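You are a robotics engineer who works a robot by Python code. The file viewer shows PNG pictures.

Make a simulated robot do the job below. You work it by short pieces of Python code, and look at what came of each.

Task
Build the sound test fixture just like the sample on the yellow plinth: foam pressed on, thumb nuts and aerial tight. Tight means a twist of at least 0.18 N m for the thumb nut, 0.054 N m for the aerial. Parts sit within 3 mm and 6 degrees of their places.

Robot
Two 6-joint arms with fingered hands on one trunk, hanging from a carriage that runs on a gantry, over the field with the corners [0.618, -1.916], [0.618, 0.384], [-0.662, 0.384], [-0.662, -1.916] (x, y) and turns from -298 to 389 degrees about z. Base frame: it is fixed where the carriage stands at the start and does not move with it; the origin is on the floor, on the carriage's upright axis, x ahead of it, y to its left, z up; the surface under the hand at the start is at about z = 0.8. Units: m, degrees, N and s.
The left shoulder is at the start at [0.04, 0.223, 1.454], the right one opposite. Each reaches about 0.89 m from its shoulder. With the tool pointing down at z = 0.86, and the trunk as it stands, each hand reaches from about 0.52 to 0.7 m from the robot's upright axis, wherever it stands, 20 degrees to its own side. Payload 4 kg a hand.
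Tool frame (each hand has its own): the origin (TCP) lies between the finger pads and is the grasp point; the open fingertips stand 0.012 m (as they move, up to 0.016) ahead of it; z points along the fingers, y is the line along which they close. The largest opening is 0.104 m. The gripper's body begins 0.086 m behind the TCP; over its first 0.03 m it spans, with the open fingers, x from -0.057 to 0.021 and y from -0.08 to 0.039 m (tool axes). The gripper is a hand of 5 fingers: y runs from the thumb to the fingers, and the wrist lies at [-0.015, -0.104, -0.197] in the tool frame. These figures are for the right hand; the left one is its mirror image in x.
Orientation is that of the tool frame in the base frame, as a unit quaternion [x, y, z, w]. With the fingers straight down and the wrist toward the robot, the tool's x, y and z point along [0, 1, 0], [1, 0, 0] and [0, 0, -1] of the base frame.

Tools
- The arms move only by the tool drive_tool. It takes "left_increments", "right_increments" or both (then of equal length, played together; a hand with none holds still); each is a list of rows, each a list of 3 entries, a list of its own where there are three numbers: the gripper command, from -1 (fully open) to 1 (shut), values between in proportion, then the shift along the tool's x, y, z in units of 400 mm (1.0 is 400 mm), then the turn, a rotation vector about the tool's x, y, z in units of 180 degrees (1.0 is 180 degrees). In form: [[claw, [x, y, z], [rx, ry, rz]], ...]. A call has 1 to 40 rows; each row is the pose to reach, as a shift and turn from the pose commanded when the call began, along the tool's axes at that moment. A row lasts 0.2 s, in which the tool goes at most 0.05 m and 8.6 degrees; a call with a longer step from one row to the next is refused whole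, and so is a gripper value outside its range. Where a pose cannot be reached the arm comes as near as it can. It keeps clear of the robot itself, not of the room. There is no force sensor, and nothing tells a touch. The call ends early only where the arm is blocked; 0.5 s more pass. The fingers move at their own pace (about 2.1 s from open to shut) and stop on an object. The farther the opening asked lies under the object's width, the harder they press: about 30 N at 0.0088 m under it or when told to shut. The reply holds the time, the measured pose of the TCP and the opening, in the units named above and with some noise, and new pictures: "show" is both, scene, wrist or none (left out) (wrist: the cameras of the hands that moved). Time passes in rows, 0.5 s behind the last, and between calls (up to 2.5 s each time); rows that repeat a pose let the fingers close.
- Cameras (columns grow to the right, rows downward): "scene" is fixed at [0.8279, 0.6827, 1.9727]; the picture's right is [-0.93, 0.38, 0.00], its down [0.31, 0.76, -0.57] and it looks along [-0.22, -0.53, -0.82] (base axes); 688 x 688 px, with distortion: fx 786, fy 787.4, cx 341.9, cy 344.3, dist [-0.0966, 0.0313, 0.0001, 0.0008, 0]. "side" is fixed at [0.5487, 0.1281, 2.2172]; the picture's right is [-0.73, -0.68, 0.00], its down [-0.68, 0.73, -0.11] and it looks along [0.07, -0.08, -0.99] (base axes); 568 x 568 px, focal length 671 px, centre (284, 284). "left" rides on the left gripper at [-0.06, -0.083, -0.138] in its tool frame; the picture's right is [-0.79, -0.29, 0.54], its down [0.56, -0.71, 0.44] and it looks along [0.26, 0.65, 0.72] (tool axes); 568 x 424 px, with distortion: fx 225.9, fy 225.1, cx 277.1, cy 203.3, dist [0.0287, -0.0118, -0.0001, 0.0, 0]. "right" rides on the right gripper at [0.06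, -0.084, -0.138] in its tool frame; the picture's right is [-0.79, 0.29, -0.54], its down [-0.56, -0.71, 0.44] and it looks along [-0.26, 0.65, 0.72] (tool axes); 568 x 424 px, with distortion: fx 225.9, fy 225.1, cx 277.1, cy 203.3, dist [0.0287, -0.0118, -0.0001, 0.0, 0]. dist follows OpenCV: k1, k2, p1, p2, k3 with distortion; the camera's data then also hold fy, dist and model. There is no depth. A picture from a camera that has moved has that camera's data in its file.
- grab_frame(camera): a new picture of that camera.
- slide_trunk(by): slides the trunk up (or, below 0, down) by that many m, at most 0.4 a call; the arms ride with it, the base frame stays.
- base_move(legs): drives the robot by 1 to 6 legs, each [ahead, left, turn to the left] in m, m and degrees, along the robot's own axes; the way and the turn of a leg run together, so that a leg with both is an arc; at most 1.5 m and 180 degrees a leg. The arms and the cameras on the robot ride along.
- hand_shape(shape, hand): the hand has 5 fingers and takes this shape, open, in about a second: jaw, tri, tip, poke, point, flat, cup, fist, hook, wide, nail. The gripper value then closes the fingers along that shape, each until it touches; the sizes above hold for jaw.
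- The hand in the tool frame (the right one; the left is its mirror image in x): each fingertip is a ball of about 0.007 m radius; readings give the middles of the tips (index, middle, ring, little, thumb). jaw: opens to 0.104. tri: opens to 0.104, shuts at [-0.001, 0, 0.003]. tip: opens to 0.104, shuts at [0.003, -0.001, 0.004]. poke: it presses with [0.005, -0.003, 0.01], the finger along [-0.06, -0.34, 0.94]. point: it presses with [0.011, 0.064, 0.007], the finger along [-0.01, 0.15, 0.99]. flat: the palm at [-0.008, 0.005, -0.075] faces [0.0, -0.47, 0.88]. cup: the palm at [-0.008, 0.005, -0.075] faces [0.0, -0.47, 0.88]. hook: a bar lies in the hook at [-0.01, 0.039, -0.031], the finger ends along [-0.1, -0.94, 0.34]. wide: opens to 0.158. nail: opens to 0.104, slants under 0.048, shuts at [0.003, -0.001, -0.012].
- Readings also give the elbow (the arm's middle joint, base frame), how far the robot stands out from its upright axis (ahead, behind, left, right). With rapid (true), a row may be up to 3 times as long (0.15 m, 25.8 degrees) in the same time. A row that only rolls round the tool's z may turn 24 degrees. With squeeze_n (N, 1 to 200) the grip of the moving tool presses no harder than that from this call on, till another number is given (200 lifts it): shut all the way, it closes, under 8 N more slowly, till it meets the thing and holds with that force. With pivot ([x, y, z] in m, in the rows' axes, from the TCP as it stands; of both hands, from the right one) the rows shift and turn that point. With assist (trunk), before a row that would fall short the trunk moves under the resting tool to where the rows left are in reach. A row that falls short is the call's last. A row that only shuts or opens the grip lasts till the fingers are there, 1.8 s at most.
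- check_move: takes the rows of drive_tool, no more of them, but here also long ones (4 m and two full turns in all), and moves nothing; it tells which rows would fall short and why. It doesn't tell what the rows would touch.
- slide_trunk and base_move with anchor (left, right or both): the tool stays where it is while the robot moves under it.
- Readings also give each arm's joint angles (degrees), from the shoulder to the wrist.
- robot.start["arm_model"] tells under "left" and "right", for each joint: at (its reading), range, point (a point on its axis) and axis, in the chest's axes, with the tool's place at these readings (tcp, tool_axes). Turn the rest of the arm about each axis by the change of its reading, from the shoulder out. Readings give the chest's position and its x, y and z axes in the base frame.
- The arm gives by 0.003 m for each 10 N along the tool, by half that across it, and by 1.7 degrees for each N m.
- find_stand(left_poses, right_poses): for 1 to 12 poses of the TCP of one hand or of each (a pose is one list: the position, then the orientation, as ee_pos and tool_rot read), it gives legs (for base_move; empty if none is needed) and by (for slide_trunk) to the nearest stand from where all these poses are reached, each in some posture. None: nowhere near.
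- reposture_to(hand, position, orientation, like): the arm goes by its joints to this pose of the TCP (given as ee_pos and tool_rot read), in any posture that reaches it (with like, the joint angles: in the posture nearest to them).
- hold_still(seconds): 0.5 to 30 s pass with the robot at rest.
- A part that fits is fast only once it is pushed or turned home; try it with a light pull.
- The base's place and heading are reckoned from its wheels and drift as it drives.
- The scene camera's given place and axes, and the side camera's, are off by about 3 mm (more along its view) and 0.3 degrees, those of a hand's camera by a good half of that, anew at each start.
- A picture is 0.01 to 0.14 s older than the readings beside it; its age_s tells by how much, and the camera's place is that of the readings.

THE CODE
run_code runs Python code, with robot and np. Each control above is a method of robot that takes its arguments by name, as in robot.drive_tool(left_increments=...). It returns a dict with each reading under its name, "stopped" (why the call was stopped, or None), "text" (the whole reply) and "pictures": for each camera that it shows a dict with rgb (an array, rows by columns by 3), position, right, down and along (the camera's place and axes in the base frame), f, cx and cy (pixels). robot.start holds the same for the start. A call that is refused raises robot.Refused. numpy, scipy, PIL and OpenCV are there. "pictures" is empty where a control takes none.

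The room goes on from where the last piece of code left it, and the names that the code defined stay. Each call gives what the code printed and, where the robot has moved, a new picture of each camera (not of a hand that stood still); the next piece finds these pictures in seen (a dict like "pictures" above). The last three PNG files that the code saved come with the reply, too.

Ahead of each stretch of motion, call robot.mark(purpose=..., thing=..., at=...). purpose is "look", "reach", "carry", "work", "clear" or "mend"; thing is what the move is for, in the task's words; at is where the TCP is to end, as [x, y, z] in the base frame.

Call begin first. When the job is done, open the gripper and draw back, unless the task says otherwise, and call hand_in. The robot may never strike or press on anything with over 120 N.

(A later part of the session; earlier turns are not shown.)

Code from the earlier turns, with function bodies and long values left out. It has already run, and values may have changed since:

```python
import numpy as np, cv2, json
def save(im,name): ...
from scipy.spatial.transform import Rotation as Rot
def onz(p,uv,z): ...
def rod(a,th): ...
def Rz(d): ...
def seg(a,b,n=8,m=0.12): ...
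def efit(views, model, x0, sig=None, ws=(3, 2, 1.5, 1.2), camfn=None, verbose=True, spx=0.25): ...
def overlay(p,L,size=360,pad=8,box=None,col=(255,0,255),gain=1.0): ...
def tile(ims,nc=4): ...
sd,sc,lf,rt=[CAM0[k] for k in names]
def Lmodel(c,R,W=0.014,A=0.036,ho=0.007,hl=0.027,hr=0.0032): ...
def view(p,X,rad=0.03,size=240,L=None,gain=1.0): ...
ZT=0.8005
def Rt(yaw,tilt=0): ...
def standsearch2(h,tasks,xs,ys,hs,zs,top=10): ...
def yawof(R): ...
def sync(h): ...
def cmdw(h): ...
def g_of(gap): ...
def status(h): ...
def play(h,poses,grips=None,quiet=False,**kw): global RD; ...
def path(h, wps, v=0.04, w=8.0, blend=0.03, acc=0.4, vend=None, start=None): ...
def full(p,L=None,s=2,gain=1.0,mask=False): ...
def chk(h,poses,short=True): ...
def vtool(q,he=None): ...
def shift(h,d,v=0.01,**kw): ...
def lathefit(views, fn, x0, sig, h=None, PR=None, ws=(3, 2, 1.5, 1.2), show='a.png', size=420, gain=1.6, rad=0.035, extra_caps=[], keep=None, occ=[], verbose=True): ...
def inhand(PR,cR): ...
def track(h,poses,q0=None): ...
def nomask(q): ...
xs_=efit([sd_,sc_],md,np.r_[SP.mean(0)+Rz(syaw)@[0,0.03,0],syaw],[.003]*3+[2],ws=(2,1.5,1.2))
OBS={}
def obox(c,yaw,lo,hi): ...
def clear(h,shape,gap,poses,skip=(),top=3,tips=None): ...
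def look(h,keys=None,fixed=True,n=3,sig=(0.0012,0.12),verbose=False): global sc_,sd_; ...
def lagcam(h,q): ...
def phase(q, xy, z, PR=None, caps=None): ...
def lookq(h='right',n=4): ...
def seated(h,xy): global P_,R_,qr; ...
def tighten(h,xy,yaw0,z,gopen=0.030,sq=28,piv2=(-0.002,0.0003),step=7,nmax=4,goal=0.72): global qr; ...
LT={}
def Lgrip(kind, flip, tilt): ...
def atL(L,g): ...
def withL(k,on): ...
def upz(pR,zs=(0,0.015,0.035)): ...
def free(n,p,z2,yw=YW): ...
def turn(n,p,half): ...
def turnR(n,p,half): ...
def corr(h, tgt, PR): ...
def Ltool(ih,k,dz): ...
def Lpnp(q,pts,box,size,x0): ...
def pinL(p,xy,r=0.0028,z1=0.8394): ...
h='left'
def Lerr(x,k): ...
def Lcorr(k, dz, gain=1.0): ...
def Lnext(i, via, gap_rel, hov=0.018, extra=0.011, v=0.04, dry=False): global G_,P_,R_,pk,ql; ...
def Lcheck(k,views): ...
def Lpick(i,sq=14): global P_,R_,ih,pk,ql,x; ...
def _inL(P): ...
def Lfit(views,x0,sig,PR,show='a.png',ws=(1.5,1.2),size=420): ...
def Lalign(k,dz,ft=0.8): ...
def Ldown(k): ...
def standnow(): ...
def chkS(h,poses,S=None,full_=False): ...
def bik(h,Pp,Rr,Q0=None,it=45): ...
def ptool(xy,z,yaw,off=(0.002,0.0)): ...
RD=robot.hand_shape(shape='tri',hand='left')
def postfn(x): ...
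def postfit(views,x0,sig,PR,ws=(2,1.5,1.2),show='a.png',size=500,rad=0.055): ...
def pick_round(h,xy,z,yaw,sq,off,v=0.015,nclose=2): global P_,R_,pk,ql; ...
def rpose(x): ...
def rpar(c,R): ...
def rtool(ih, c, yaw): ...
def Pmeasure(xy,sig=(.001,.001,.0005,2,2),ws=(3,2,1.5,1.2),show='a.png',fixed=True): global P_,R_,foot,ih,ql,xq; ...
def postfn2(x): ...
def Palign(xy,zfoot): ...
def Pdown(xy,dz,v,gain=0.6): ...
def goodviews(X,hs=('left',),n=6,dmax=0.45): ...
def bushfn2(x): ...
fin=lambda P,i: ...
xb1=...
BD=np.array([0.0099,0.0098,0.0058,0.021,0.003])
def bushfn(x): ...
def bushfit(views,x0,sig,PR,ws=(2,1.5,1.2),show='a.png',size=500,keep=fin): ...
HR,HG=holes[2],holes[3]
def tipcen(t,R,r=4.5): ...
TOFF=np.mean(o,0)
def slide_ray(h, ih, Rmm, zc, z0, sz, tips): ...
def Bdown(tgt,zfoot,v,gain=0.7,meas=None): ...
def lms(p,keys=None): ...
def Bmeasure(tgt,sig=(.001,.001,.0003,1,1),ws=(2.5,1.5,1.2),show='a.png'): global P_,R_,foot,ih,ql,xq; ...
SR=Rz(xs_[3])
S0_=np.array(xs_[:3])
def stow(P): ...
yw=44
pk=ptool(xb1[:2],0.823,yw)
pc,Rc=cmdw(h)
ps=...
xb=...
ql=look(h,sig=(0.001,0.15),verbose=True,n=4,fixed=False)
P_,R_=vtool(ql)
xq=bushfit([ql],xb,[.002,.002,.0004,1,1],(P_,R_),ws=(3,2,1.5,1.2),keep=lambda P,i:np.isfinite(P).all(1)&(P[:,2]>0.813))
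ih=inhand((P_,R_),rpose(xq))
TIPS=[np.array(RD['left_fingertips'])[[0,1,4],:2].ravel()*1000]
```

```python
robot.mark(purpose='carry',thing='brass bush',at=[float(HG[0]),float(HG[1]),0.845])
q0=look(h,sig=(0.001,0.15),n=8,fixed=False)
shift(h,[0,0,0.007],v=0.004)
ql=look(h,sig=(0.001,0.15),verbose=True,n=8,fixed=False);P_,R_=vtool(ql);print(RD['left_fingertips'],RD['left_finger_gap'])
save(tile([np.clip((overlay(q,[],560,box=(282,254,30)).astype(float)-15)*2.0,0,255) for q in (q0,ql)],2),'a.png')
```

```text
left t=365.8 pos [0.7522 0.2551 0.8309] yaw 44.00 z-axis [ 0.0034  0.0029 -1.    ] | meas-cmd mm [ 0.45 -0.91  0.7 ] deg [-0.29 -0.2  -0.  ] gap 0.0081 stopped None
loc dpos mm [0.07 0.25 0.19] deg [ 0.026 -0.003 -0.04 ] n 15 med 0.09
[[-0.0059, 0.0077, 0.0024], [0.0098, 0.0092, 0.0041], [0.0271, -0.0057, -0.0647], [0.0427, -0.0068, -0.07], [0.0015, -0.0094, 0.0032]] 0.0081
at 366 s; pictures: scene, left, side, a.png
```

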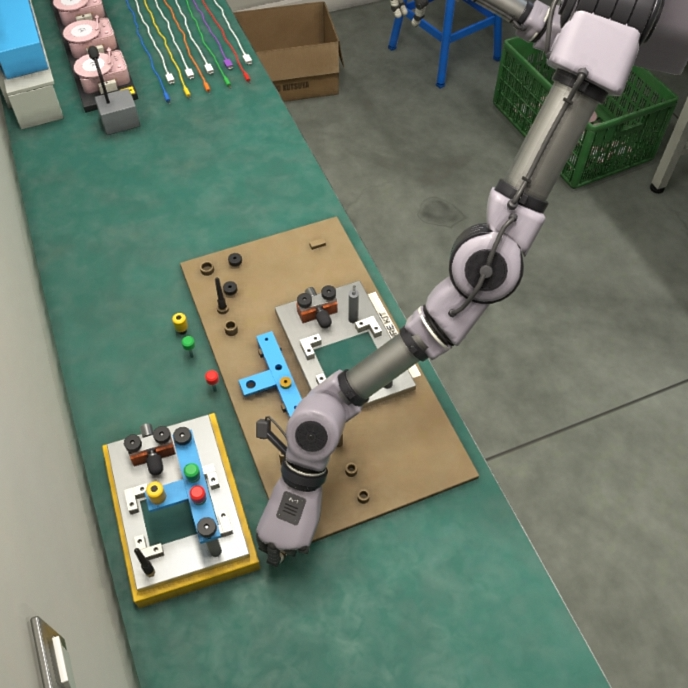

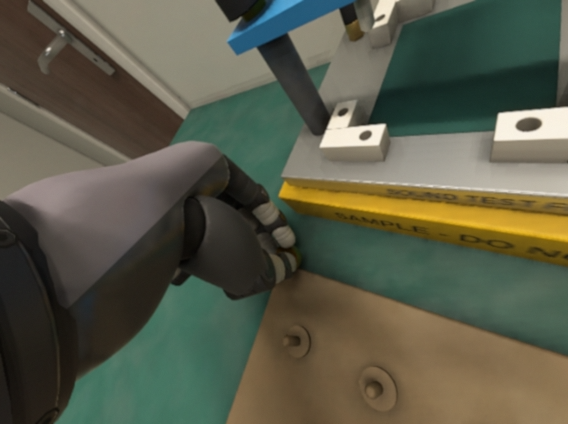

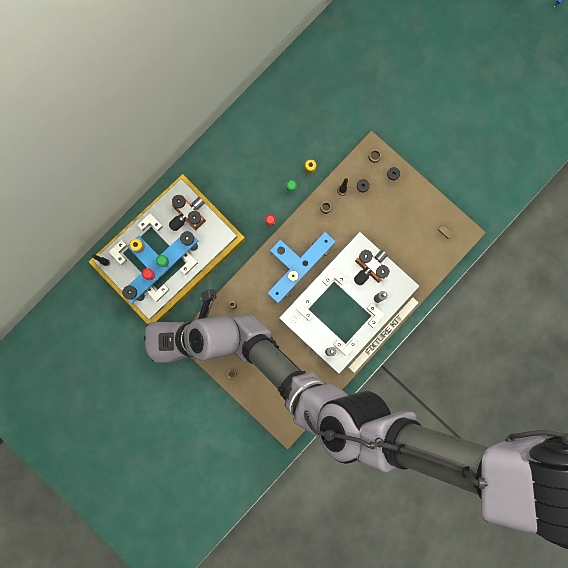

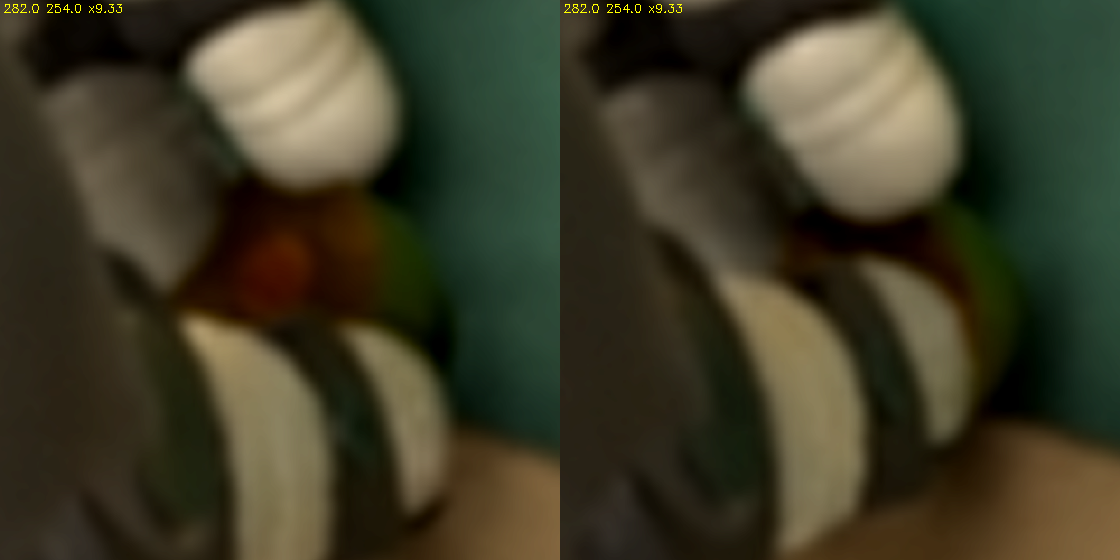

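```python
print(OBS['board'])
OBS['sample2']=obox(S0_,xs_[3],[-0.055,-0.089,-0.05],[-0.023,0.089,0.110])
OBS['sample2b']=obox(S0_,xs_[3],[-0.03,-0.014,-0.05],[0.035,0.021,0.116])
def rtilt(xy,ztop,yaw,roll,pitch=0,off=(0.002,0.0008),dep=0.0055):
    R=Rt(yaw,roll)@rod([1,0,0],np.radians(pitch));return np.r_[xy,ztop-dep]-R@[off[0],off[1],0.0035],R
for yw in(70,80,85,90,95,100,110):
    for roll in(0,-10,10):
        pk_=rtilt(xb1[:2],0.8217,yw,roll)
        print(yw,roll,clear(h,'tri',0.028,upz(pk_,(0,.01,.02,.04)),skip=('table',),top=3),clear(h,'tri',0.014,[pk_],skip=('table',),top=1))
```

```text
('b', array([0.    , 0.    , 0.8123]), array([[1., 0., 0.],
       [0., 1., 0.],
       [0., 0., 1.]]), array([ 0.4167, -0.354 , -0.02  ]), array([0.745, 0.264, 0.   ]))
70 0 [('board', -2.8, 'th0'), ('sample', 17.0, 'idx1'), ('sample2', 26.3, 'cam')] [('board', -1.5, 'th0')]
70 -10 [('board', -2.5, 'th0'), ('sample', 20.2, 'idx1'), ('sampleP', 30.5, 'idx0')] [('board', -1.3, 'th0')]
70 10 [('board', -3.1, 'th0'), ('sample2', 0.2, 'cam'), ('sample', 12.9, 'idx1')] [('board', -1.7, 'th0')]
80 0 [('board', -0.4, 'th0'), ('sample2', 8.6, 'cam'), ('sample', 22.5, 'idx1')] [('board', -0.5, 'mid0')]
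80 -10 [('board', -0.2, 'th0'), ('sample', 24.4, 'idx0'), ('sampleP', 33.6, 'idx0')] [('board', -1.1, 'mid0')]
80 10 [('sample2', -19.4, 'cam'), ('board', -0.5, 'th0'), ('sample2b', 6.3, 'cam')] [('sample2', -19.4, 'cam')]
85 0 [('sample2', 1.0, 'cam'), ('board', 1.3, 'th0'), ('sample2b', 22.9, 'cam')] [('board', -1.1, 'mid0')]
85 -10 [('board', 1.4, 'th0'), ('sample', 25.9, 'idx0'), ('sample2', 30.1, 'cam')] [('board', -1.8, 'mid0')]
85 10 [('sample2', -21.5, 'cam'), ('sample2b', -3.3, 'cam'), ('board', 1.2, 'th0')] [('sample2', -21.5, 'cam')]
90 0 [('sample2', -5.0, 'cam'), ('board', 3.1, 'th0'), ('sample2b', 14.7, 'cam')] [('sample2', -5.0, 'cam')]
90 -10 [('board', 3.1, 'th0'), ('sample2', 22.7, 'cam'), ('sample', 27.5, 'idx0')] [('board', -2.5, 'mid0')]
90 10 [('sample2', -21.5, 'cam'), ('sample2b', -11.5, 'cam'), ('board', 3.0, 'th0')] [('sample2', -21.5, 'cam')]
95 0 [('sample2', -7.3, 'cam'), ('board', 3.8, 'mid0'), ('sample2b', 7.2, 'cam')] [('sample2', -7.3, 'cam')]
95 -10 [('board', 3.5, 'mid0'), ('sample2', 16.1, 'cam'), ('sample', 29.2, 'idx0')] [('board', -3.1, 'mid0')]
95 10 [('sample2', -21.5, 'cam'), ('sample2b', -19.0, 'cam'), ('board', 4.4, 'mid0')] [('sample2', -21.5, 'cam')]
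100 0 [('sample2', -7.3, 'cam'), ('sample2b', 0.3, 'cam'), ('board', 3.0, 'mid0')] [('sample2', -7.3, 'cam')]
100 -10 [('board', 2.7, 'mid0'), ('sample2', 10.4, 'cam'), ('sample', 26.8, 'th1')] [('board', -3.8, 'mid0')]
100 10 [('sample2b', -24.7, 'cam'), ('sample2', -18.5, 'cam'), ('board', 3.6, 'mid0')] [('sample2b', -24.7, 'cam')]
110 0 [('sample2b', -9.8, 'cam'), ('sample2', -7.3, 'cam'), ('board', 1.0, 'mid0')] [('sample2b', -9.8, 'cam')]
110 -10 [('board', 0.6, 'mid0'), ('sample2', 3.1, 'cam'), ('sample2b', 16.4, 'cam')] [('board', -4.9, 'mid0')]
110 10 [('sample2', -12.8, 'cam'), ('sample2b', -12.5, 'cam'), ('board', 1.7, 'mid0')] [('sample2', -12.8, 'cam')]
at 366 s; pictures: none, as the robot has not moved
```

```python
S0=standnow();pk_=rtilt(xb1[:2],0.8217,82,-2,dep=0.005)
print(clear(h,'tri',0.028,upz(pk_,(0,.01,.02,.04)),skip=('table',),top=3),clear(h,'tri',0.014,[pk_],skip=('table',),top=1))
TT=[((0.68,-0.026,0.83),Rt(0)),((0.68,-0.026,0.95),Rt(0)),((0.519,-0.012,0.95),Rt(0)),((0.519,-0.012,0.915),Rt(0))]
def marg(h,poses,S):
    Rb=Rz(-S[2]);q=np.array(RD[h+'_joint angles'],float);o=[]
    for p,R in poses:
        Q,m=bik(h,(Rb@(np.array(p)-np.array(S)[[0,1,3]]))[None],(Rb@R)[None],q);q=Q[0];o.append(round(m[0]))
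    return o,q.round(0)
for dz in(0,-0.03,-0.05,-0.07,-0.09):
    S=S0+[0,0,0,dz];print(dz,marg(h,upz(pk_,(0.03,0)),S),chkS(h,upz(pk_,(0.03,-0.003)),S),marg(h,[ptool(HG[:2],0.86,10)]+TT,S),chkS(h,TT,S))
```

```text
[('board', 0.6, 'th0'), ('sample2', 11.5, 'cam'), ('sample', 24.1, 'idx1')] [('board', -0.6, 'mid0')]
0 ([-16, -44], array([ 32.,  33.,   0.,   2.,  -9., -45., 106.])) [0, 1] the arm is stretched 0.005 ([26, 24, 37, 23, 25], array([-32.,  15.,   0., 114., -18., -58.,  57.])) ok
-0.03 ([5, -6], array([ 29.,  35.,   0.,  10.,  -8., -50., 108.])) [1] the arm is stretched 0.007 ([28, 28, 40, 18, 24], array([-33.,  17.,   0., 120., -16., -63.,  57.])) ok
-0.05 ([9, 2], array([ 19.,  37.,   0.,  28.,  -2., -61., 107.])) ok ([29, 30, 37, 14, 21], array([-33.,  19.,   0., 123., -14., -67.,  57.])) ok
-0.07 ([13, 7], array([ 14.,  39.,   0.,  40.,   3., -68., 107.])) ok ([30, 32, 34, 11, 17], array([-34.,  21.,   0., 127., -13., -70.,  58.])) ok
-0.09 ([16, 11], array([ 10.,  41.,   0.,  48.,   6., -73., 107.])) ok ([31, 34, 31, 7, 13], array([-34.,  23.,   0., 131., -12., -74.,  59.])) ok
at 366 s; pictures: scene, side
```

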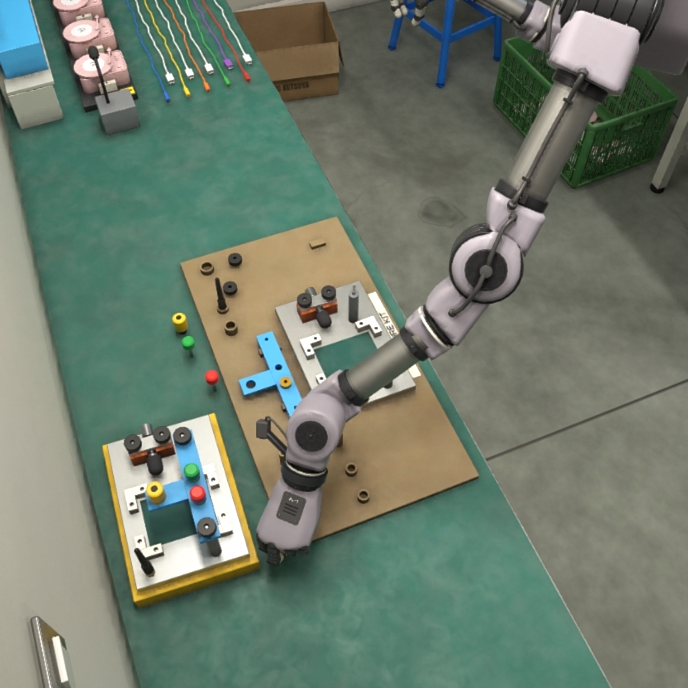

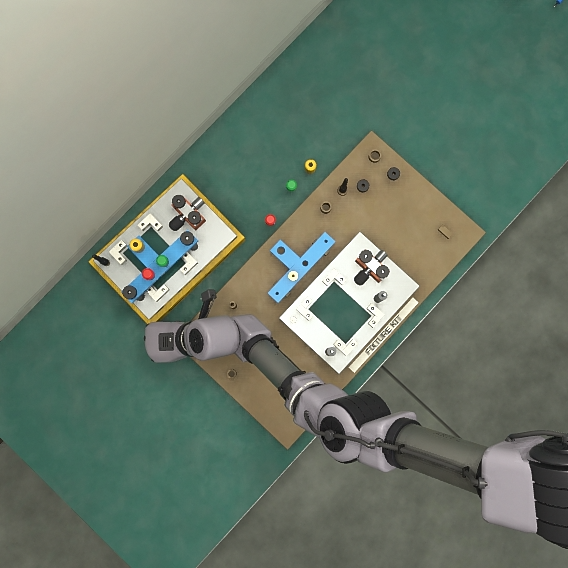

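```python
robot.mark(purpose='mend',thing='brass bush',at=[float(z) for z in pk_[0]])
pc,Rc=cmdw(h)
ps=path(h,[(pc+[0,0,0.006],Rc),(pc+[0,0,0.018],Rz(8)@Rc)],v=0.008,w=5,blend=0.003)
play(h,ps,[1.0]+[g_of(0.028)]*(len(ps)-1))
RD=robot.slide_trunk(by=-0.065,anchor='left');print(RD['stopped'],RD['chest position']);status(h);sync('right')
hv=(pk_[0]+[0,0,0.021],pk_[1]);ps=path(h,[hv],v=0.02,w=8)
print(clear(h,'tri',0.028,ps,skip=('table',),top=3),chk(h,ps+[pk_])[:30])
play(h,ps)
SLM=[]
for k in ('nl','nr'): SLM+=Lmodel(stow(LT[k][0]),Rz(LT[k][1]+xs_[3]))
ql=look(h,sig=(0.001,0.15),verbose=True,n=6);P_,R_=vtool(ql);print(P_-cmdw(h)[0])
xb=bushfit([ql],[*xb1[:3],0,0],[.002,.002,.0003,.05,.05],(P_,R_),show='a.png',ws=(3,2,1.5,1.2),keep=lambda P,i:np.isfinite(P).all(1)&(P[:,2]>0.813))
save(full(ql,lms(ql)+SLM,s=2),'b.png');print(xb[:3]-xb1)
```

```text
left t=367.1 pos [0.7509 0.257  0.8467] yaw 52.23 z-axis [-0.0019  0.007  -1.    ] | meas-cmd mm [-0.85  0.98 -1.5 ] deg [-0.05  0.04  0.23] gap 0.0295 stopped None
None [0.038, -0.1263, 1.3911]
left t=368.8 pos [0.751  0.2566 0.8471] yaw 52.23 z-axis [-0.0037  0.0076 -1.    ] | meas-cmd mm [-0.75  0.58 -1.1 ] deg [-0.01  0.14  0.23] gap 0.0295 stopped None
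[('board', 19.2, 'th0'), ('sample', 20.8, 'idx0'), ('sampleP', 23.8, 'idx1')] every row is in reach
left fin
left t=370.3 pos [0.7546 0.2557 0.8402] yaw 82.12 z-axis [ 0.0358 -0.0044 -0.9993] | meas-cmd mm [ 0.29 -0.07 -1.1 ] deg [ 0.02 -0.07  0.12] gap 0.0295 stopped None
loc dpos mm [-0.31 -0.89  0.81] deg [0.01  0.03  0.003] n 56 med 0.10
[-0.0002 -0.0007 -0.0005]
fit [ 0.7541  0.2551  0.8217 -0.0003  0.0012  0.    ] sd [0.0003 0.0005 0.0003 0.05   0.05   0.0002] ['10/45 0.31']
[ 0.0015 -0.0018 -0.    ]
at 370 s; pictures: scene, right, left, side, a.png, b.png
```

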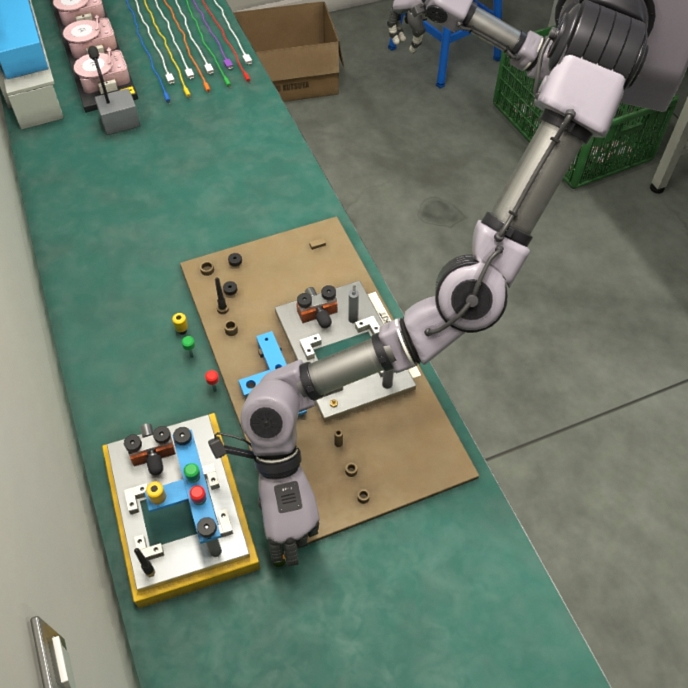

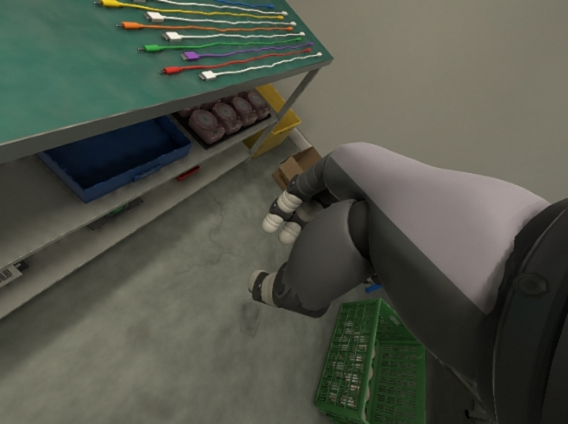

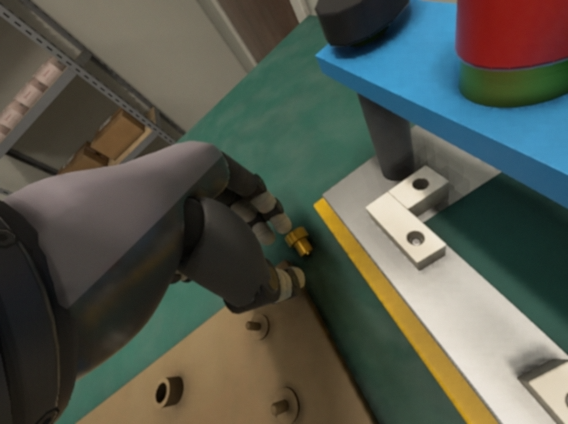

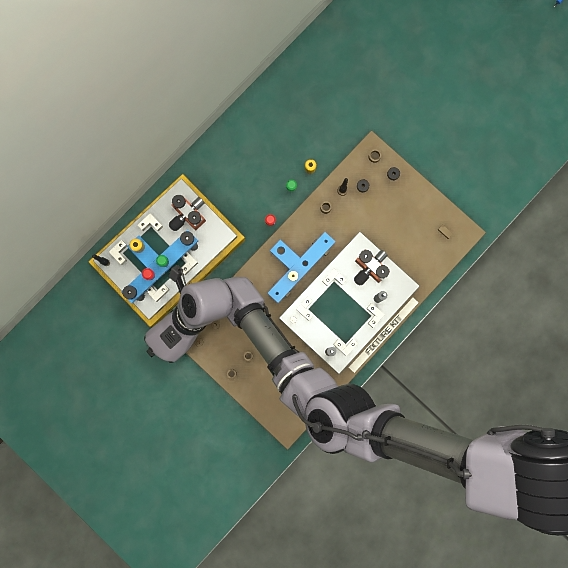

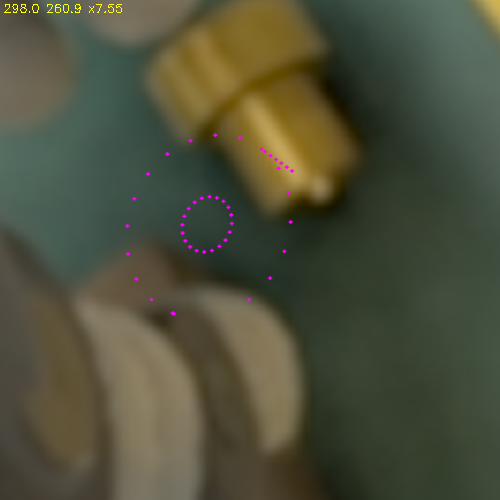

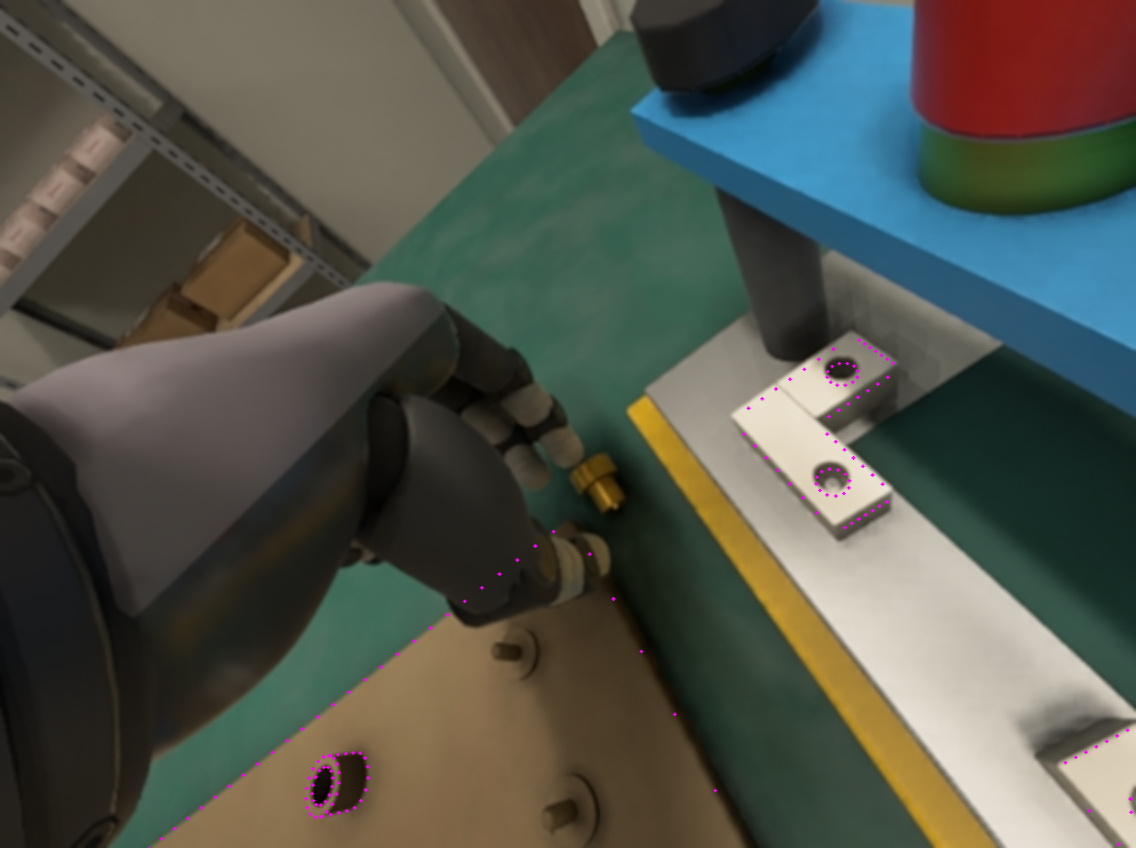

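```python
q2=look(h,sig=(0.001,0.15),verbose=True,n=10);P_,R_=vtool(q2)
save(tile([overlay(q,[],560,box=(298,241,26),gain=1.5) for q in (ql,q2)],2),'b.png')
def lieR(az,el=0):  # third column: from shank to flange face
    a=Rz(az)@np.array([np.cos(np.radians(el)),0,np.sin(np.radians(el))]);b=Rz(az)@np.array([0,1.,0]);return np.c_[b,np.cross(a,b),a]
def liefn(x): # centre of the flange x,y,z, azimuth, elevation, fat
    R=lieR(x[3],x[4]);_,_,pr,rm=bushfn2(np.r_[0,0,0,BD+[x[5],0,x[5],0,0]]);return np.array(x[:3])+R[:,2]*0.005,R,pr,rm
a_=onz(q2,np.array([296.5,236.5]),0.8104);b_=onz(q2,np.array([305,250.5]),0.8104);print(a_,b_)
az=np.degrees(np.arctan2(*(a_-b_)[[1,0]]))
xl=lathefit([nomask(q2)],liefn,[*a_,az,0,0],[.003,.003,.0003,10,3,.0002],h='left',PR=(P_,R_),ws=(3,2,1.5,1.2),size=700,rad=0.022)
```

```text
loc dpos mm [-0.31 -0.87  0.81] deg [0.004 0.031 0.004] n 57 med 0.12
[0.764  0.2756 0.8104] [0.7638 0.2593 0.8104]
fit [ 0.7638  0.2758  0.8104 91.7632 -0.2559  0.0002] sd [0.0001 0.0004 0.0003 0.8285 2.7016 0.0001] ['43/67 0.18']
at 370 s; pictures: b.png, a.png
```

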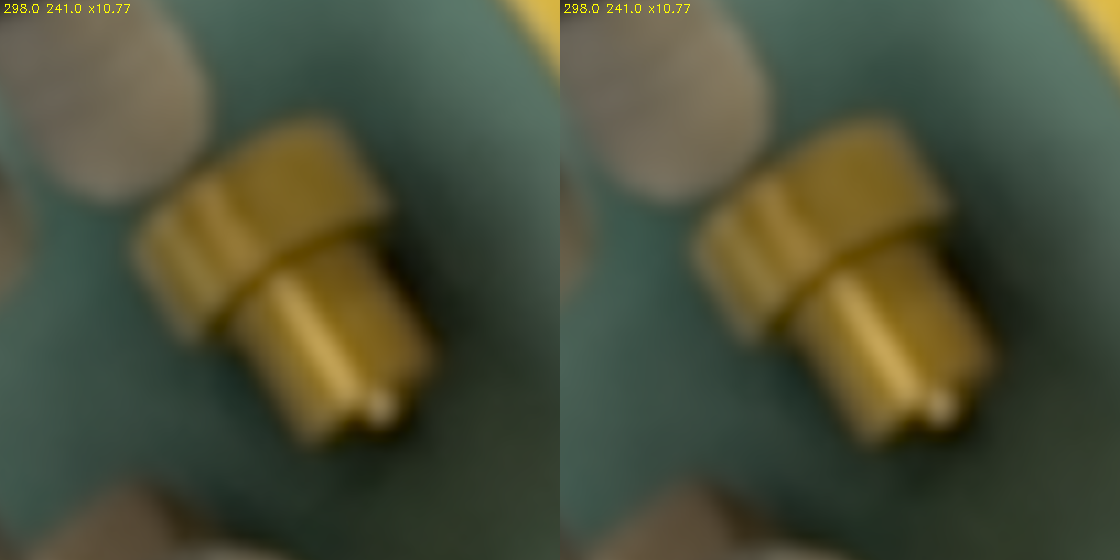

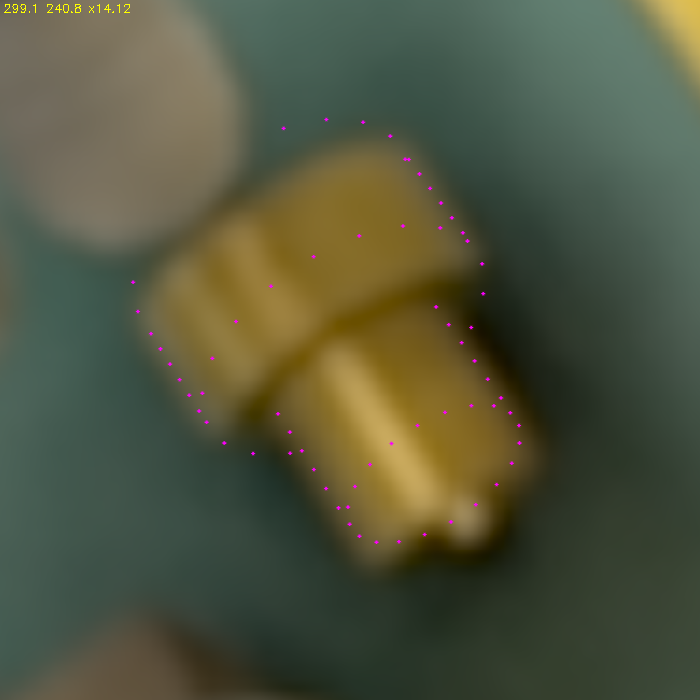

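```python
for el in(12,20,28):
    zc=ZT+0.0099*np.cos(np.radians(el))+0.005*np.sin(np.radians(el))
    a_=onz(q2,np.array([296.5,236.5]),zc)
    xl_=lathefit([nomask(q2)],liefn,[*a_,90,el,0],[.003,.003,.0003,10,6,.0002],h='left',PR=(P_,R_),ws=(2,1.5,1.2),size=700,rad=0.022,show='a.png' if el==20 else None)
    if el==20: xl=xl_
```

```text
fit [ 0.7639  0.275   0.8113 86.8984 26.1974  0.0002] sd [0.0001 0.0002 0.0003 0.7378 1.079  0.0001] ['59/69 0.18']
fit [ 0.764   0.2748  0.8115 86.7549 26.5769  0.0002] sd [0.0001 0.0002 0.0003 0.736  1.0146 0.0001] ['61/70 0.18']
fit [ 0.764   0.2748  0.8116 86.8148 26.8038  0.0002] sd [0.0001 0.0002 0.0003 0.7306 0.9055 0.0001] ['65/72 0.19']
at 370 s; pictures: a.png
```

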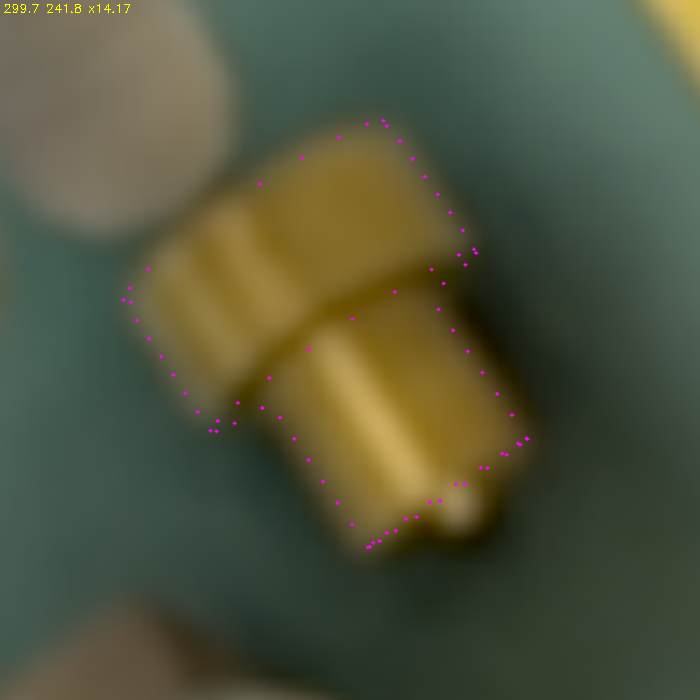

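```python
def liefn2(x):
    R=lieR(x[3],x[4]);_,_,pr,rm=bushfn2(np.r_[0,0,0,0.0101,x[5],0.0059,x[6],0.003]);return np.array(x[:3])+R[:,2]*0.005,R,pr,rm
xl2=lathefit([nomask(q2)],liefn2,[*xl[:5],0.0098,0.021],[.003,.003,.0003,10,6,.002,.002],h='left',PR=(P_,R_),ws=(2,1.5,1.2),size=500,rad=0.022)
CB=np.array([0.764,0.2748,0.8115]);AZ,EL=87,24
def liegrip(roll,c=CB,az=None,el=None,dl=12.5):
    az=AZ if az is None else az;el=EL if el is None else el
    ax=Rz(az-90)@[1,0,0];R=rod(ax,np.radians(-roll))@Rt(az-90+dl)
    p=c-R@[-0.003,-0.0007,0.0035];Rb=lieR(az,el);return (p,R),inhand((p,R),(c+Rb[:,2]*0.005,Rb))
def lieplace(ihb,ztop,turn=0):
    R=rod(Rz(AZ-90)@[1,0,0],np.radians(90-EL))@pkl[1];R=Rz(turn)@R
    return np.r_[HG[:2],ztop]-R@ihb[0],R
for roll in(20,30,35,40,45,50):
    pkl,ihb=liegrip(roll);app=[(pkl[0]-pkl[1][:,2]*s,pkl[1]) for s in(0,.01,.02,.04)]
    pl=lieplace(ihb,0.846)
    print(roll,pkl[1][:,2].round(2),clear(h,'tip',0.028,app+upz(pkl),skip=(),top=3),'|',pl[1][:,2].round(2),(pl[1]@ihb[1])[:,2].round(2),clear(h,'tip',0.026,upz(pl),top=3),marg(h,[pkl],standnow())[0],marg(h,[ptool(HG[:2],0.86,10),pl],standnow())[0])
```

```text
fit [ 0.764   0.2751  0.8116 86.1581 27.6455  0.009   0.0213] sd [0.0001 0.0003 0.0003 0.6945 0.978  0.0002 0.0002] ['65/71 0.16']
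20 [-0.02 -0.34 -0.94] [('sample', -0.2, 'idx1'), ('board', 3.0, 'th0'), ('table', 3.2, 'idx0')] | [ 0.04  0.72 -0.69] [ 0. -0.  1.] [('T2', 2.3, 'idx0'), ('T1', 2.5, 'th0'), ('Tfra', 11.6, 'th1')] [-35] [29, 16]
30 [-0.03 -0.5  -0.87] [('sample', 1.2, 'idx0'), ('table', 3.1, 'idx0'), ('board', 3.2, 'th0')] | [ 0.03  0.59 -0.81] [ 0. -0.  1.] [('T2', 2.1, 'idx0'), ('T1', 2.7, 'th0'), ('Tfra', 13.0, 'th1')] [-90] [29, 18]
35 [-0.03 -0.57 -0.82] [('sample', 1.6, 'idx0'), ('table', 3.1, 'idx0'), ('board', 3.3, 'th0')] | [ 0.03  0.51 -0.86] [ 0. -0.  1.] [('T2', 2.0, 'idx0'), ('T1', 2.8, 'th0'), ('Tfra', 13.7, 'th1')] [-117] [29, 19]
40 [-0.03 -0.64 -0.77] [('sample', 1.9, 'idx0'), ('table', 3.0, 'idx0'), ('board', 3.5, 'th0')] | [ 0.02  0.44 -0.9 ] [ 0. -0.  1.] [('T2', 2.0, 'idx0'), ('T1', 2.8, 'idx0'), ('plate', 13.9, 'th0')] [-142] [29, 20]
45 [-0.04 -0.71 -0.71] [('table', 2.1, 'lit2'), ('sample', 2.2, 'idx0'), ('board', 3.6, 'th0')] | [ 0.02  0.36 -0.93] [ 0. -0.  1.] [('T2', 1.9, 'idx0'), ('T1', 2.7, 'idx0'), ('plate', 14.0, 'th0')] [-163] [29, 21]
50 [-0.04 -0.76 -0.64] [('table', -4.0, 'lit2'), ('sample', 2.3, 'idx0'), ('board', 3.8, 'th0')] | [ 0.01  0.28 -0.96] [0. 0. 1.] [('T2', 1.8, 'idx0'), ('T1', 2.7, 'idx0'), ('plate', 14.1, 'th0')] [-180] [29, 23]
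at 370 s; pictures: a.png
```

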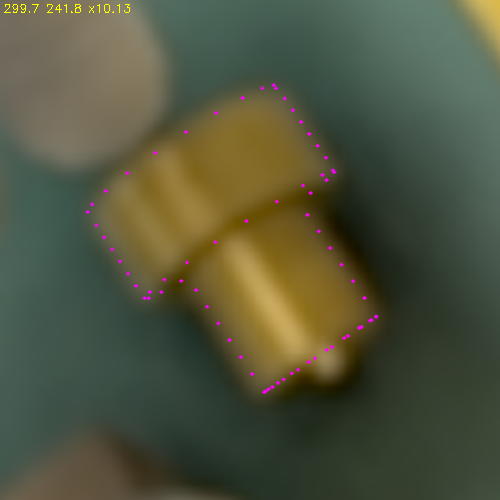

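```python
def plinth(x,p,i):
    c=np.array([x[0],x[1],x[2]]);R=Rz(xs_[3])
    L=[seg(c+R@[0,-0.002,0],c+R@[0,-0.10,0],30,0.0)]
    if i>=1: L+=[seg(c+R@[0.002,0,0],c+R@[0.05,0,0],14,0.0)]
    return L
c0=S0_+SR@[-0.0915,0.1025,-0.016];print(c0)
xpl=efit([nomask(q2),sc0,sd0] if 'sc0' in globals() else [nomask(q2),sc,sd],plinth,c0,[.003,.003,.004],ws=(4,3,2,1.2))
save(tile([view(p,xpl,0.04,400,plinth(xpl,p,i)) for i,p in enumerate([q2,sc,sd])],3),'a.png')
tasks=[];tn=[]
o1=[];o2=[]
for roll in(30,38):
    pkl,ihb=liegrip(roll);o1.append([pkl,(pkl[0]+[0,0,0.06],pkl[1])]);pl=lieplace(ihb,0.846);o2.append([pl])
for k in (0,1):
    print('roll',(30,38)[k])
    G,M,Wc=standsearch2('left',[[o1[k]],[o2[k]],[TT]],(0.0,0.03,0.06,0.09,0.12,0.15,0.18),(-0.15,-0.1,-0.05,0,0.05,0.1,0.15),(-70,-60,-50,-40,-30,-20),(1.391,),top=6)
```

```text
[0.7969 0.2713 0.835 ]
fit [0.7937 0.2741 0.8344] sd [0.     0.0001 0.0003] ['30/30 0.06', '44/44 0.06', '44/44 0.07']
roll 30
[  0.03    0.    -50.      1.391] [10. 17. 15.] [0 0 0]
[  0.      0.05  -50.      1.391] [10. 10. 12.] [0 0 0]
[  0.09   -0.1   -40.      1.391] [ 7. 10.  9.] [0 0 0]
[  0.06   -0.05  -40.      1.391] [10. 10.  6.] [0 0 0]
[  0.06    0.    -50.      1.391] [ 6. 14.  8.] [0 0 0]
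[  0.12   -0.1   -40.      1.391] [13.  7.  5.] [0 0 0]
roll 38
[  0.03    0.05  -50.      1.391] [ 9. 16.  6.] [0 0 0]
[  0.      0.1   -50.      1.391] [9. 8. 6.] [0 0 0]
[  0.      0.15  -60.      1.391] [ 4.  9. 13.] [0 0 0]
[  0.12   -0.1   -40.      1.391] [1. 8. 5.] [0 0 0]
[  0.09   -0.05  -50.      1.391] [-0. 15.  8.] [0 0 0]
[  0.03    0.1   -50.      1.391] [ 3. 12. -1.] [0 0 0]
at 370 s; pictures: a.png
```

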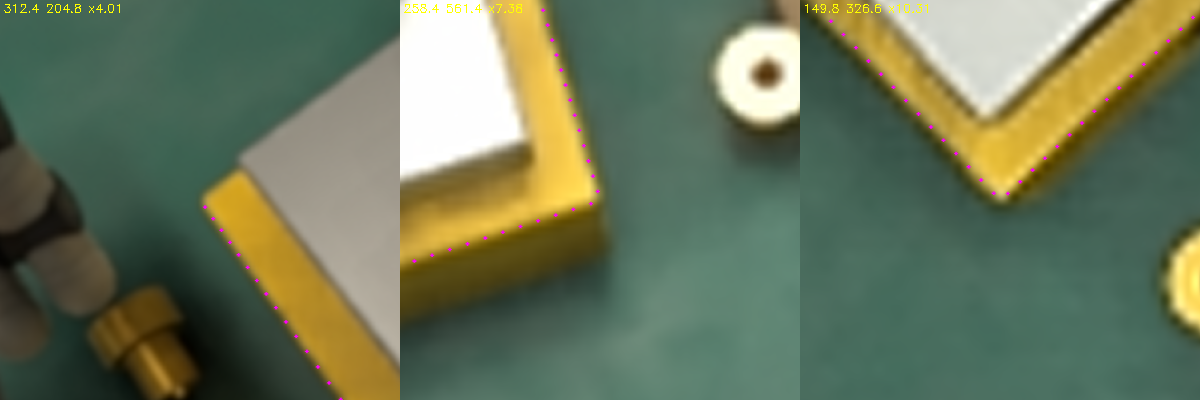

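```python
OBS['sample']=obox(xpl,xs_[3],[0,-0.268,-0.04],[0.188,0,0])
def liegrip(roll,sp=0,da=0,up=0,c=CB,az=None,el=None,dl=12.5):
    az=AZ if az is None else az;el=EL if el is None else el
    Rb=lieR(az,el);ax=Rz(az-90)@[1,0,0];R=Rz(da)@rod(Rb[:,2],np.radians(-sp))@rod(ax,np.radians(-roll))@Rt(az-90+dl)
    p=c+Rb[:,2]*up-R@[-0.003,-0.0009,0.0035];return (p,R),inhand((p,R),(c+Rb[:,2]*0.005,Rb))
res_=[]
for roll in(30,35,40,44):
  for sp in(0,4,8):
    for da in(0,4,8):
      for up in(0,0.001):
        pkl,ihb=liegrip(roll,sp,da,up);app=[(pkl[0]-pkl[1][:,2]*s,pkl[1]) for s in(0,.005,.01,.02,.03)]
        cl=clear(h,'tip',0.025,app,top=3);res_.append((min(a[1] for a in cl),roll,sp,da,up,cl))
res_.sort(key=lambda a:-a[0])
for r_ in res_[:8]:print(r_)
for r_ in res_:
    if r_[3]==0 and r_[4]==0: print(r_)
```

```text
(2.8, 44, 0, 4, 0.001, [('sample', 2.8, 'idx0'), ('board', 3.3, 'th0'), ('table', 3.5, 'idx0')])
(2.7, 44, 8, 8, 0.001, [('table', 2.7, 'th0'), ('board', 3.0, 'th0'), ('sample', 3.4, 'idx0')])
(2.6, 40, 0, 4, 0.001, [('sample', 2.6, 'idx0'), ('board', 3.2, 'th0'), ('table', 3.5, 'idx0')])
(2.6, 40, 8, 8, 0.001, [('table', 2.6, 'th0'), ('board', 2.9, 'th0'), ('sample', 3.3, 'idx0')])
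(2.5, 30, 8, 8, 0.001, [('table', 2.5, 'th0'), ('board', 2.7, 'th0'), ('sample', 2.9, 'idx0')])
(2.5, 35, 8, 8, 0.001, [('table', 2.5, 'th0'), ('board', 2.8, 'th0'), ('sample', 3.1, 'idx0')])
(2.4, 35, 0, 4, 0.001, [('sample', 2.4, 'idx0'), ('board', 3.1, 'th0'), ('table', 3.5, 'idx0')])
(2.4, 40, 4, 8, 0.001, [('board', 2.4, 'th0'), ('sample', 3.5, 'idx0'), ('table', 3.9, 'th0')])
(0.8, 44, 0, 0, 0, [('sample', 0.8, 'idx0'), ('table', 3.1, 'idx0'), ('board', 3.7, 'th0')])
(0.6, 40, 0, 0, 0, [('sample', 0.6, 'idx0'), ('table', 3.1, 'idx0'), ('board', 3.7, 'th0')])
(0.5, 44, 4, 0, 0, [('sample', 0.5, 'idx0'), ('table', 3.5, 'th0'), ('board', 4.3, 'th0')])
(0.3, 35, 0, 0, 0, [('sample', 0.3, 'idx0'), ('table', 3.1, 'idx0'), ('board', 3.6, 'th0')])
(0.3, 40, 4, 0, 0, [('sample', 0.3, 'idx0'), ('table', 3.5, 'th0'), ('board', 4.2, 'th0')])
(0.3, 44, 8, 0, 0, [('sample', 0.3, 'idx0'), ('table', 2.2, 'th0'), ('board', 4.9, 'th0')])
(0.1, 40, 8, 0, 0, [('sample', 0.1, 'idx0'), ('table', 2.2, 'th0'), ('board', 4.8, 'th0')])
(-0.1, 35, 4, 0, 0, [('sample', -0.1, 'idx0'), ('table', 3.4, 'th0'), ('board', 4.1, 'th0')])
(-0.2, 30, 0, 0, 0, [('sample', -0.2, 'idx0'), ('table', 3.2, 'idx0'), ('board', 3.5, 'th0')])
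(-0.3, 35, 8, 0, 0, [('sample', -0.3, 'idx0'), ('table', 2.1, 'th0'), ('board', 4.7, 'th0')])
(-0.5, 30, 4, 0, 0, [('sample', -0.5, 'idx0'), ('table', 3.3, 'th0'), ('board', 4.0, 'th0')])
(-0.7, 30, 8, 0, 0, [('sample', -0.7, 'idx1'), ('table', 2.1, 'th0'), ('board', 4.6, 'th0')])
at 370 s; pictures: none, as the robot has not moved
```

```python
pkl,ihb=liegrip(32,0,4,0.0003);print(clear(h,'tip',0.025,[(pkl[0]-pkl[1][:,2]*s,pkl[1]) for s in(0,.005,.01,.02,.03)],top=3))
def placeR(ihb,R_now,ztop,yawwant):
    ax=(R_now@ihb[1])[:,2];v=np.cross(ax,[0,0,1.]);ang=np.arctan2(np.linalg.norm(v),ax[2]);R=Rot.from_rotvec(v/np.linalg.norm(v)*ang).as_matrix()@R_now
    R=Rz(yawwant-yawof(R))@R;return np.r_[HG[:2],ztop]-R@ihb[0],R
for yw in(-10,0,12,25,40):
    pl=placeR(ihb,pkl[1],0.846,yw);print(yw,pl[1][:,2].round(2),clear(h,'tip',0.026,upz(pl),top=4),[marg(h,[ptool(HG[:2],0.86,10),pl],S)[0] for S in((0.09,-0.1,-40.5,1.391),)])
pl=placeR(ihb,pkl[1],0.846,12)
G,M,Wc=standsearch2('left',[[[pkl,(pkl[0]+[0,0,0.06],pkl[1])]],[[pl]],[TT]],(0.05,0.07,0.09,0.11),(-0.125,-0.1,-0.075,-0.05,-0.025),(-46,-43,-40.5),(1.391,),top=6)
S2=G[np.argmax(M.min(1))];print(S2,chkS(h,[(pkl[0]+[-0.02,0.03,0.06],pkl[1]),pkl],S2),chkS(h,[pl],S2),chkS(h,TT,S2))
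```

```text
[('sample', 1.7, 'idx0'), ('board', 2.4, 'th0'), ('table', 3.3, 'idx0')]
-10 [ 0.25  0.5  -0.83] [('T1', 1.4, 'th0'), ('T2', 4.5, 'idx0'), ('Tfra', 9.8, 'th1'), ('plate', 13.5, 'th0')] [[21, 11]]
0 [ 0.15  0.54 -0.83] [('T1', 1.7, 'th0'), ('T2', 3.7, 'idx0'), ('Tfra', 10.7, 'th1'), ('Tfrb', 12.4, 'th1')] [[21, 10]]
12 [ 0.04  0.56 -0.83] [('T1', 1.7, 'th0'), ('T2', 3.6, 'idx0'), ('Tfra', 12.9, 'th1'), ('Tfrb', 13.0, 'th1')] [[21, 10]]
25 [-0.09  0.55 -0.83] [('T1', 1.2, 'th0'), ('T2', 3.6, 'idx0'), ('plate', 14.4, 'th0'), ('Tfra', 16.7, 'th1')] [[21, 12]]
40 [-0.23  0.51 -0.83] [('T1', 0.4, 'th0'), ('T2', 3.6, 'idx0'), ('bushR', 13.9, 'idx0'), ('plate', 16.4, 'th0')] [[21, 14]]
[  0.07   -0.05  -46.      1.391] [11. 13. 11.] [0 0 0]
[  0.05   -0.025 -46.      1.391] [12. 14. 11.] [0 0 0]
[  0.09   -0.075 -43.      1.391] [12. 10.  9.] [0 0 0]
[  0.07   -0.075 -40.5     1.391] [ 8. 11. 11.] [0 0 0]
[  0.05   -0.05  -40.5     1.391] [ 8. 11.  9.] [0 0 0]
[  0.05   -0.05  -43.      1.391] [ 8. 13. 12.] [0 0 0]
[  0.07   -0.05  -46.      1.391] [0, 1] d (1 is at the shoulder) 0.105 ok ok
at 370 s; pictures: scene, side
```

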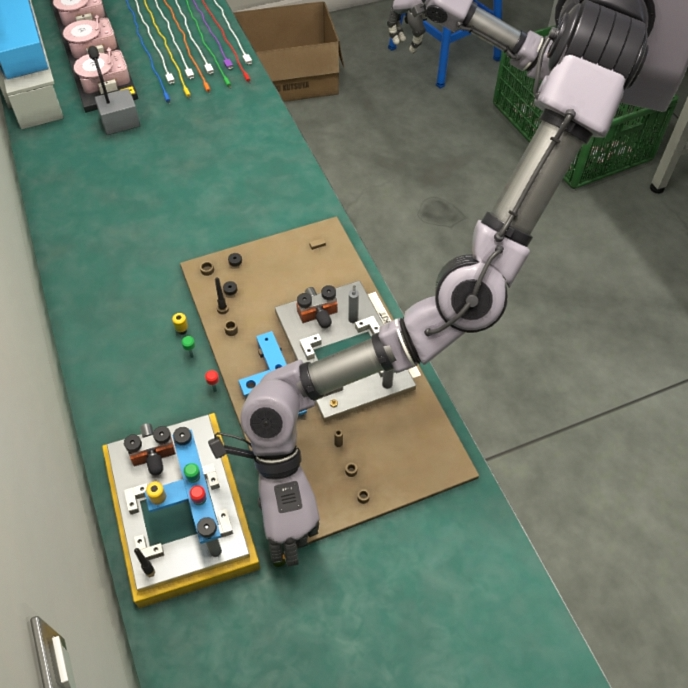

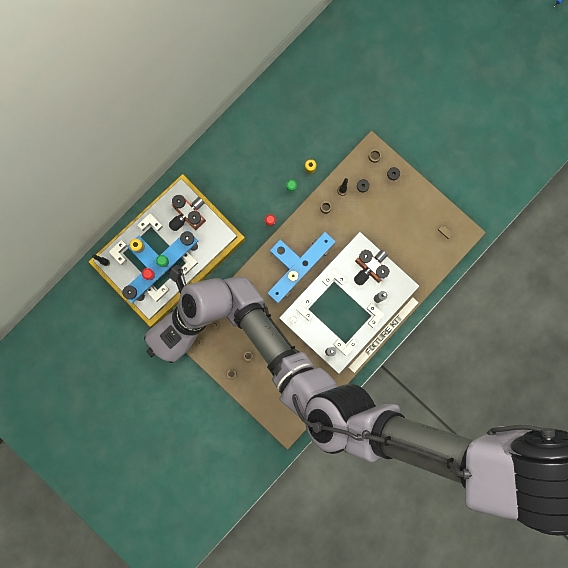

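```python
def toS(poses,S):
    S0=standnow();S=np.array(S,float);Rr=Rz(S0[2]-S[2]);return [(S0[[0,1,3]]+Rr@(np.array(p)-S[[0,1,3]]),Rr@R) for p,R in poses]
print(RD['left_joint angles'])
for S in (S2,(0.07,-0.075,-40.5,1.391),(0.09,-0.075,-43,1.391)):
    pre=(pkl[0]+[-0.015,0.03,0.065],pkl[1]);preS=toS([pre,pkl],S);pc,Rc=cmdw(h)
    ps=path(h,[(pc+[-0.01,0,0.035],Rc),preS[0],preS[1]],v=0.03,w=8,blend=0.015);Q,m=track(h,ps)
    print(S,preS[0][0],m.round(0));print(Q[::2].round(0));print(chk(h,ps)[:250])
    print(bik(h,(Rz(-S[2])@(pkl[0]-np.array(S)[[0,1,3]]))[None],(Rz(-S[2])@pkl[1])[None]))
```

```text
[10.9, 40.9, 0.0, 45.3, 4.8, -71.8, 107.3]
[  0.07   -0.05  -46.      1.391] [0.6778 0.3004 0.8778] [ 13.  18.  23.  26.  27.  25.  18.   7. -15. -13.  14.   9.   4.   2.]
[[  8.  42.   0.  51.   7. -75. 108.]
 [-10.  51.   0.  71.  19. -72. 113.]
 [-31.  61.   0.  79.  27. -51. 119.]
 [-48.  68.   0.  78.  20. -25. 129.]
 [-51.  65.   0.  65.  -9.   2. 148.]
 [-42.  58.   0.  53.  -1.  22. 123.]
 [-21.  50.   0.  33. -25.  30. 131.]]
left hand would fall short: row 9, 10, 11 (row 9: the arm can't take that pose from this posture; short by 0.004 m and 3.0 degrees; another posture of the arm reaches the last pose; with assist the robot looks for a place from which the rows are in r
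(array([[-21.8895,  58.4723,   0.    ,  47.9771, 133.4356, -22.4333, -18.7145]]), array([11.4885]))
(0.07, -0.075, -40.5, 1.391) [0.7156 0.2622 0.8778] [13. 19. 22. 25. 26. 27. 24. 13.  4.  1. 16. 14. 11.  8.]
[[  8.  42.   0.  51.   7. -75. 108.]
 [ -9.  51.   0.  70.  19. -72. 111.]
 [-26.  59.   0.  77.  26. -53. 112.]
 [-38.  65.   0.  77.  29. -29. 112.]
 [-42.  66.   0.  73.  41.  -9.  93.]
 [-31.  69.   0.  57. 141. -21. -16.]
 [-13.  57.   0.  46. 119. -28. -13.]]
left hand would fall short: row 11, 12 (row 11: the arm can't take that pose from this posture; short by 0.006 m and 8.0 degrees; another posture of the arm reaches the last pose; with assist the robot looks for a place from which the rows are in rea
(array([[ -8.4599,  55.0475,   0.    ,  41.888 , 117.4449, -29.5845, -15.9015]]), array([8.444]))
(0.09, -0.075, -43, 1.391) [0.6781 0.2904 0.8778] [ 13.  19.  23.  26.  27.  25.  18.   6. -10.  -2.  14.   9.   4.   2.]
[[  8.  42.   0.  51.   7. -75. 108.]
 [-11.  51.   0.  71.  19. -72. 112.]
 [-31.  61.   0.  80.  27. -51. 118.]
 [-48.  68.   0.  79.  21. -24. 127.]
 [-51.  65.   0.  70.  11.  -1. 127.]
 [-41.  58.   0.  53.  -4.  24. 124.]
 [-21.  50.   0.  34. -27.  32. 130.]]
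left hand would fall short: row 9, 10, 11 (row 9: the arm can't take that pose from this posture; short by 0.003 m and 3.0 degrees; another posture of the arm reaches the last pose; with assist the robot looks for a place from which the rows are in r
(array([[-21.4138,  58.3864,   0.    ,  48.5537, 132.9861, -23.9305, -20.5444]]), array([11.7769]))
at 370 s; pictures: scene, side
```

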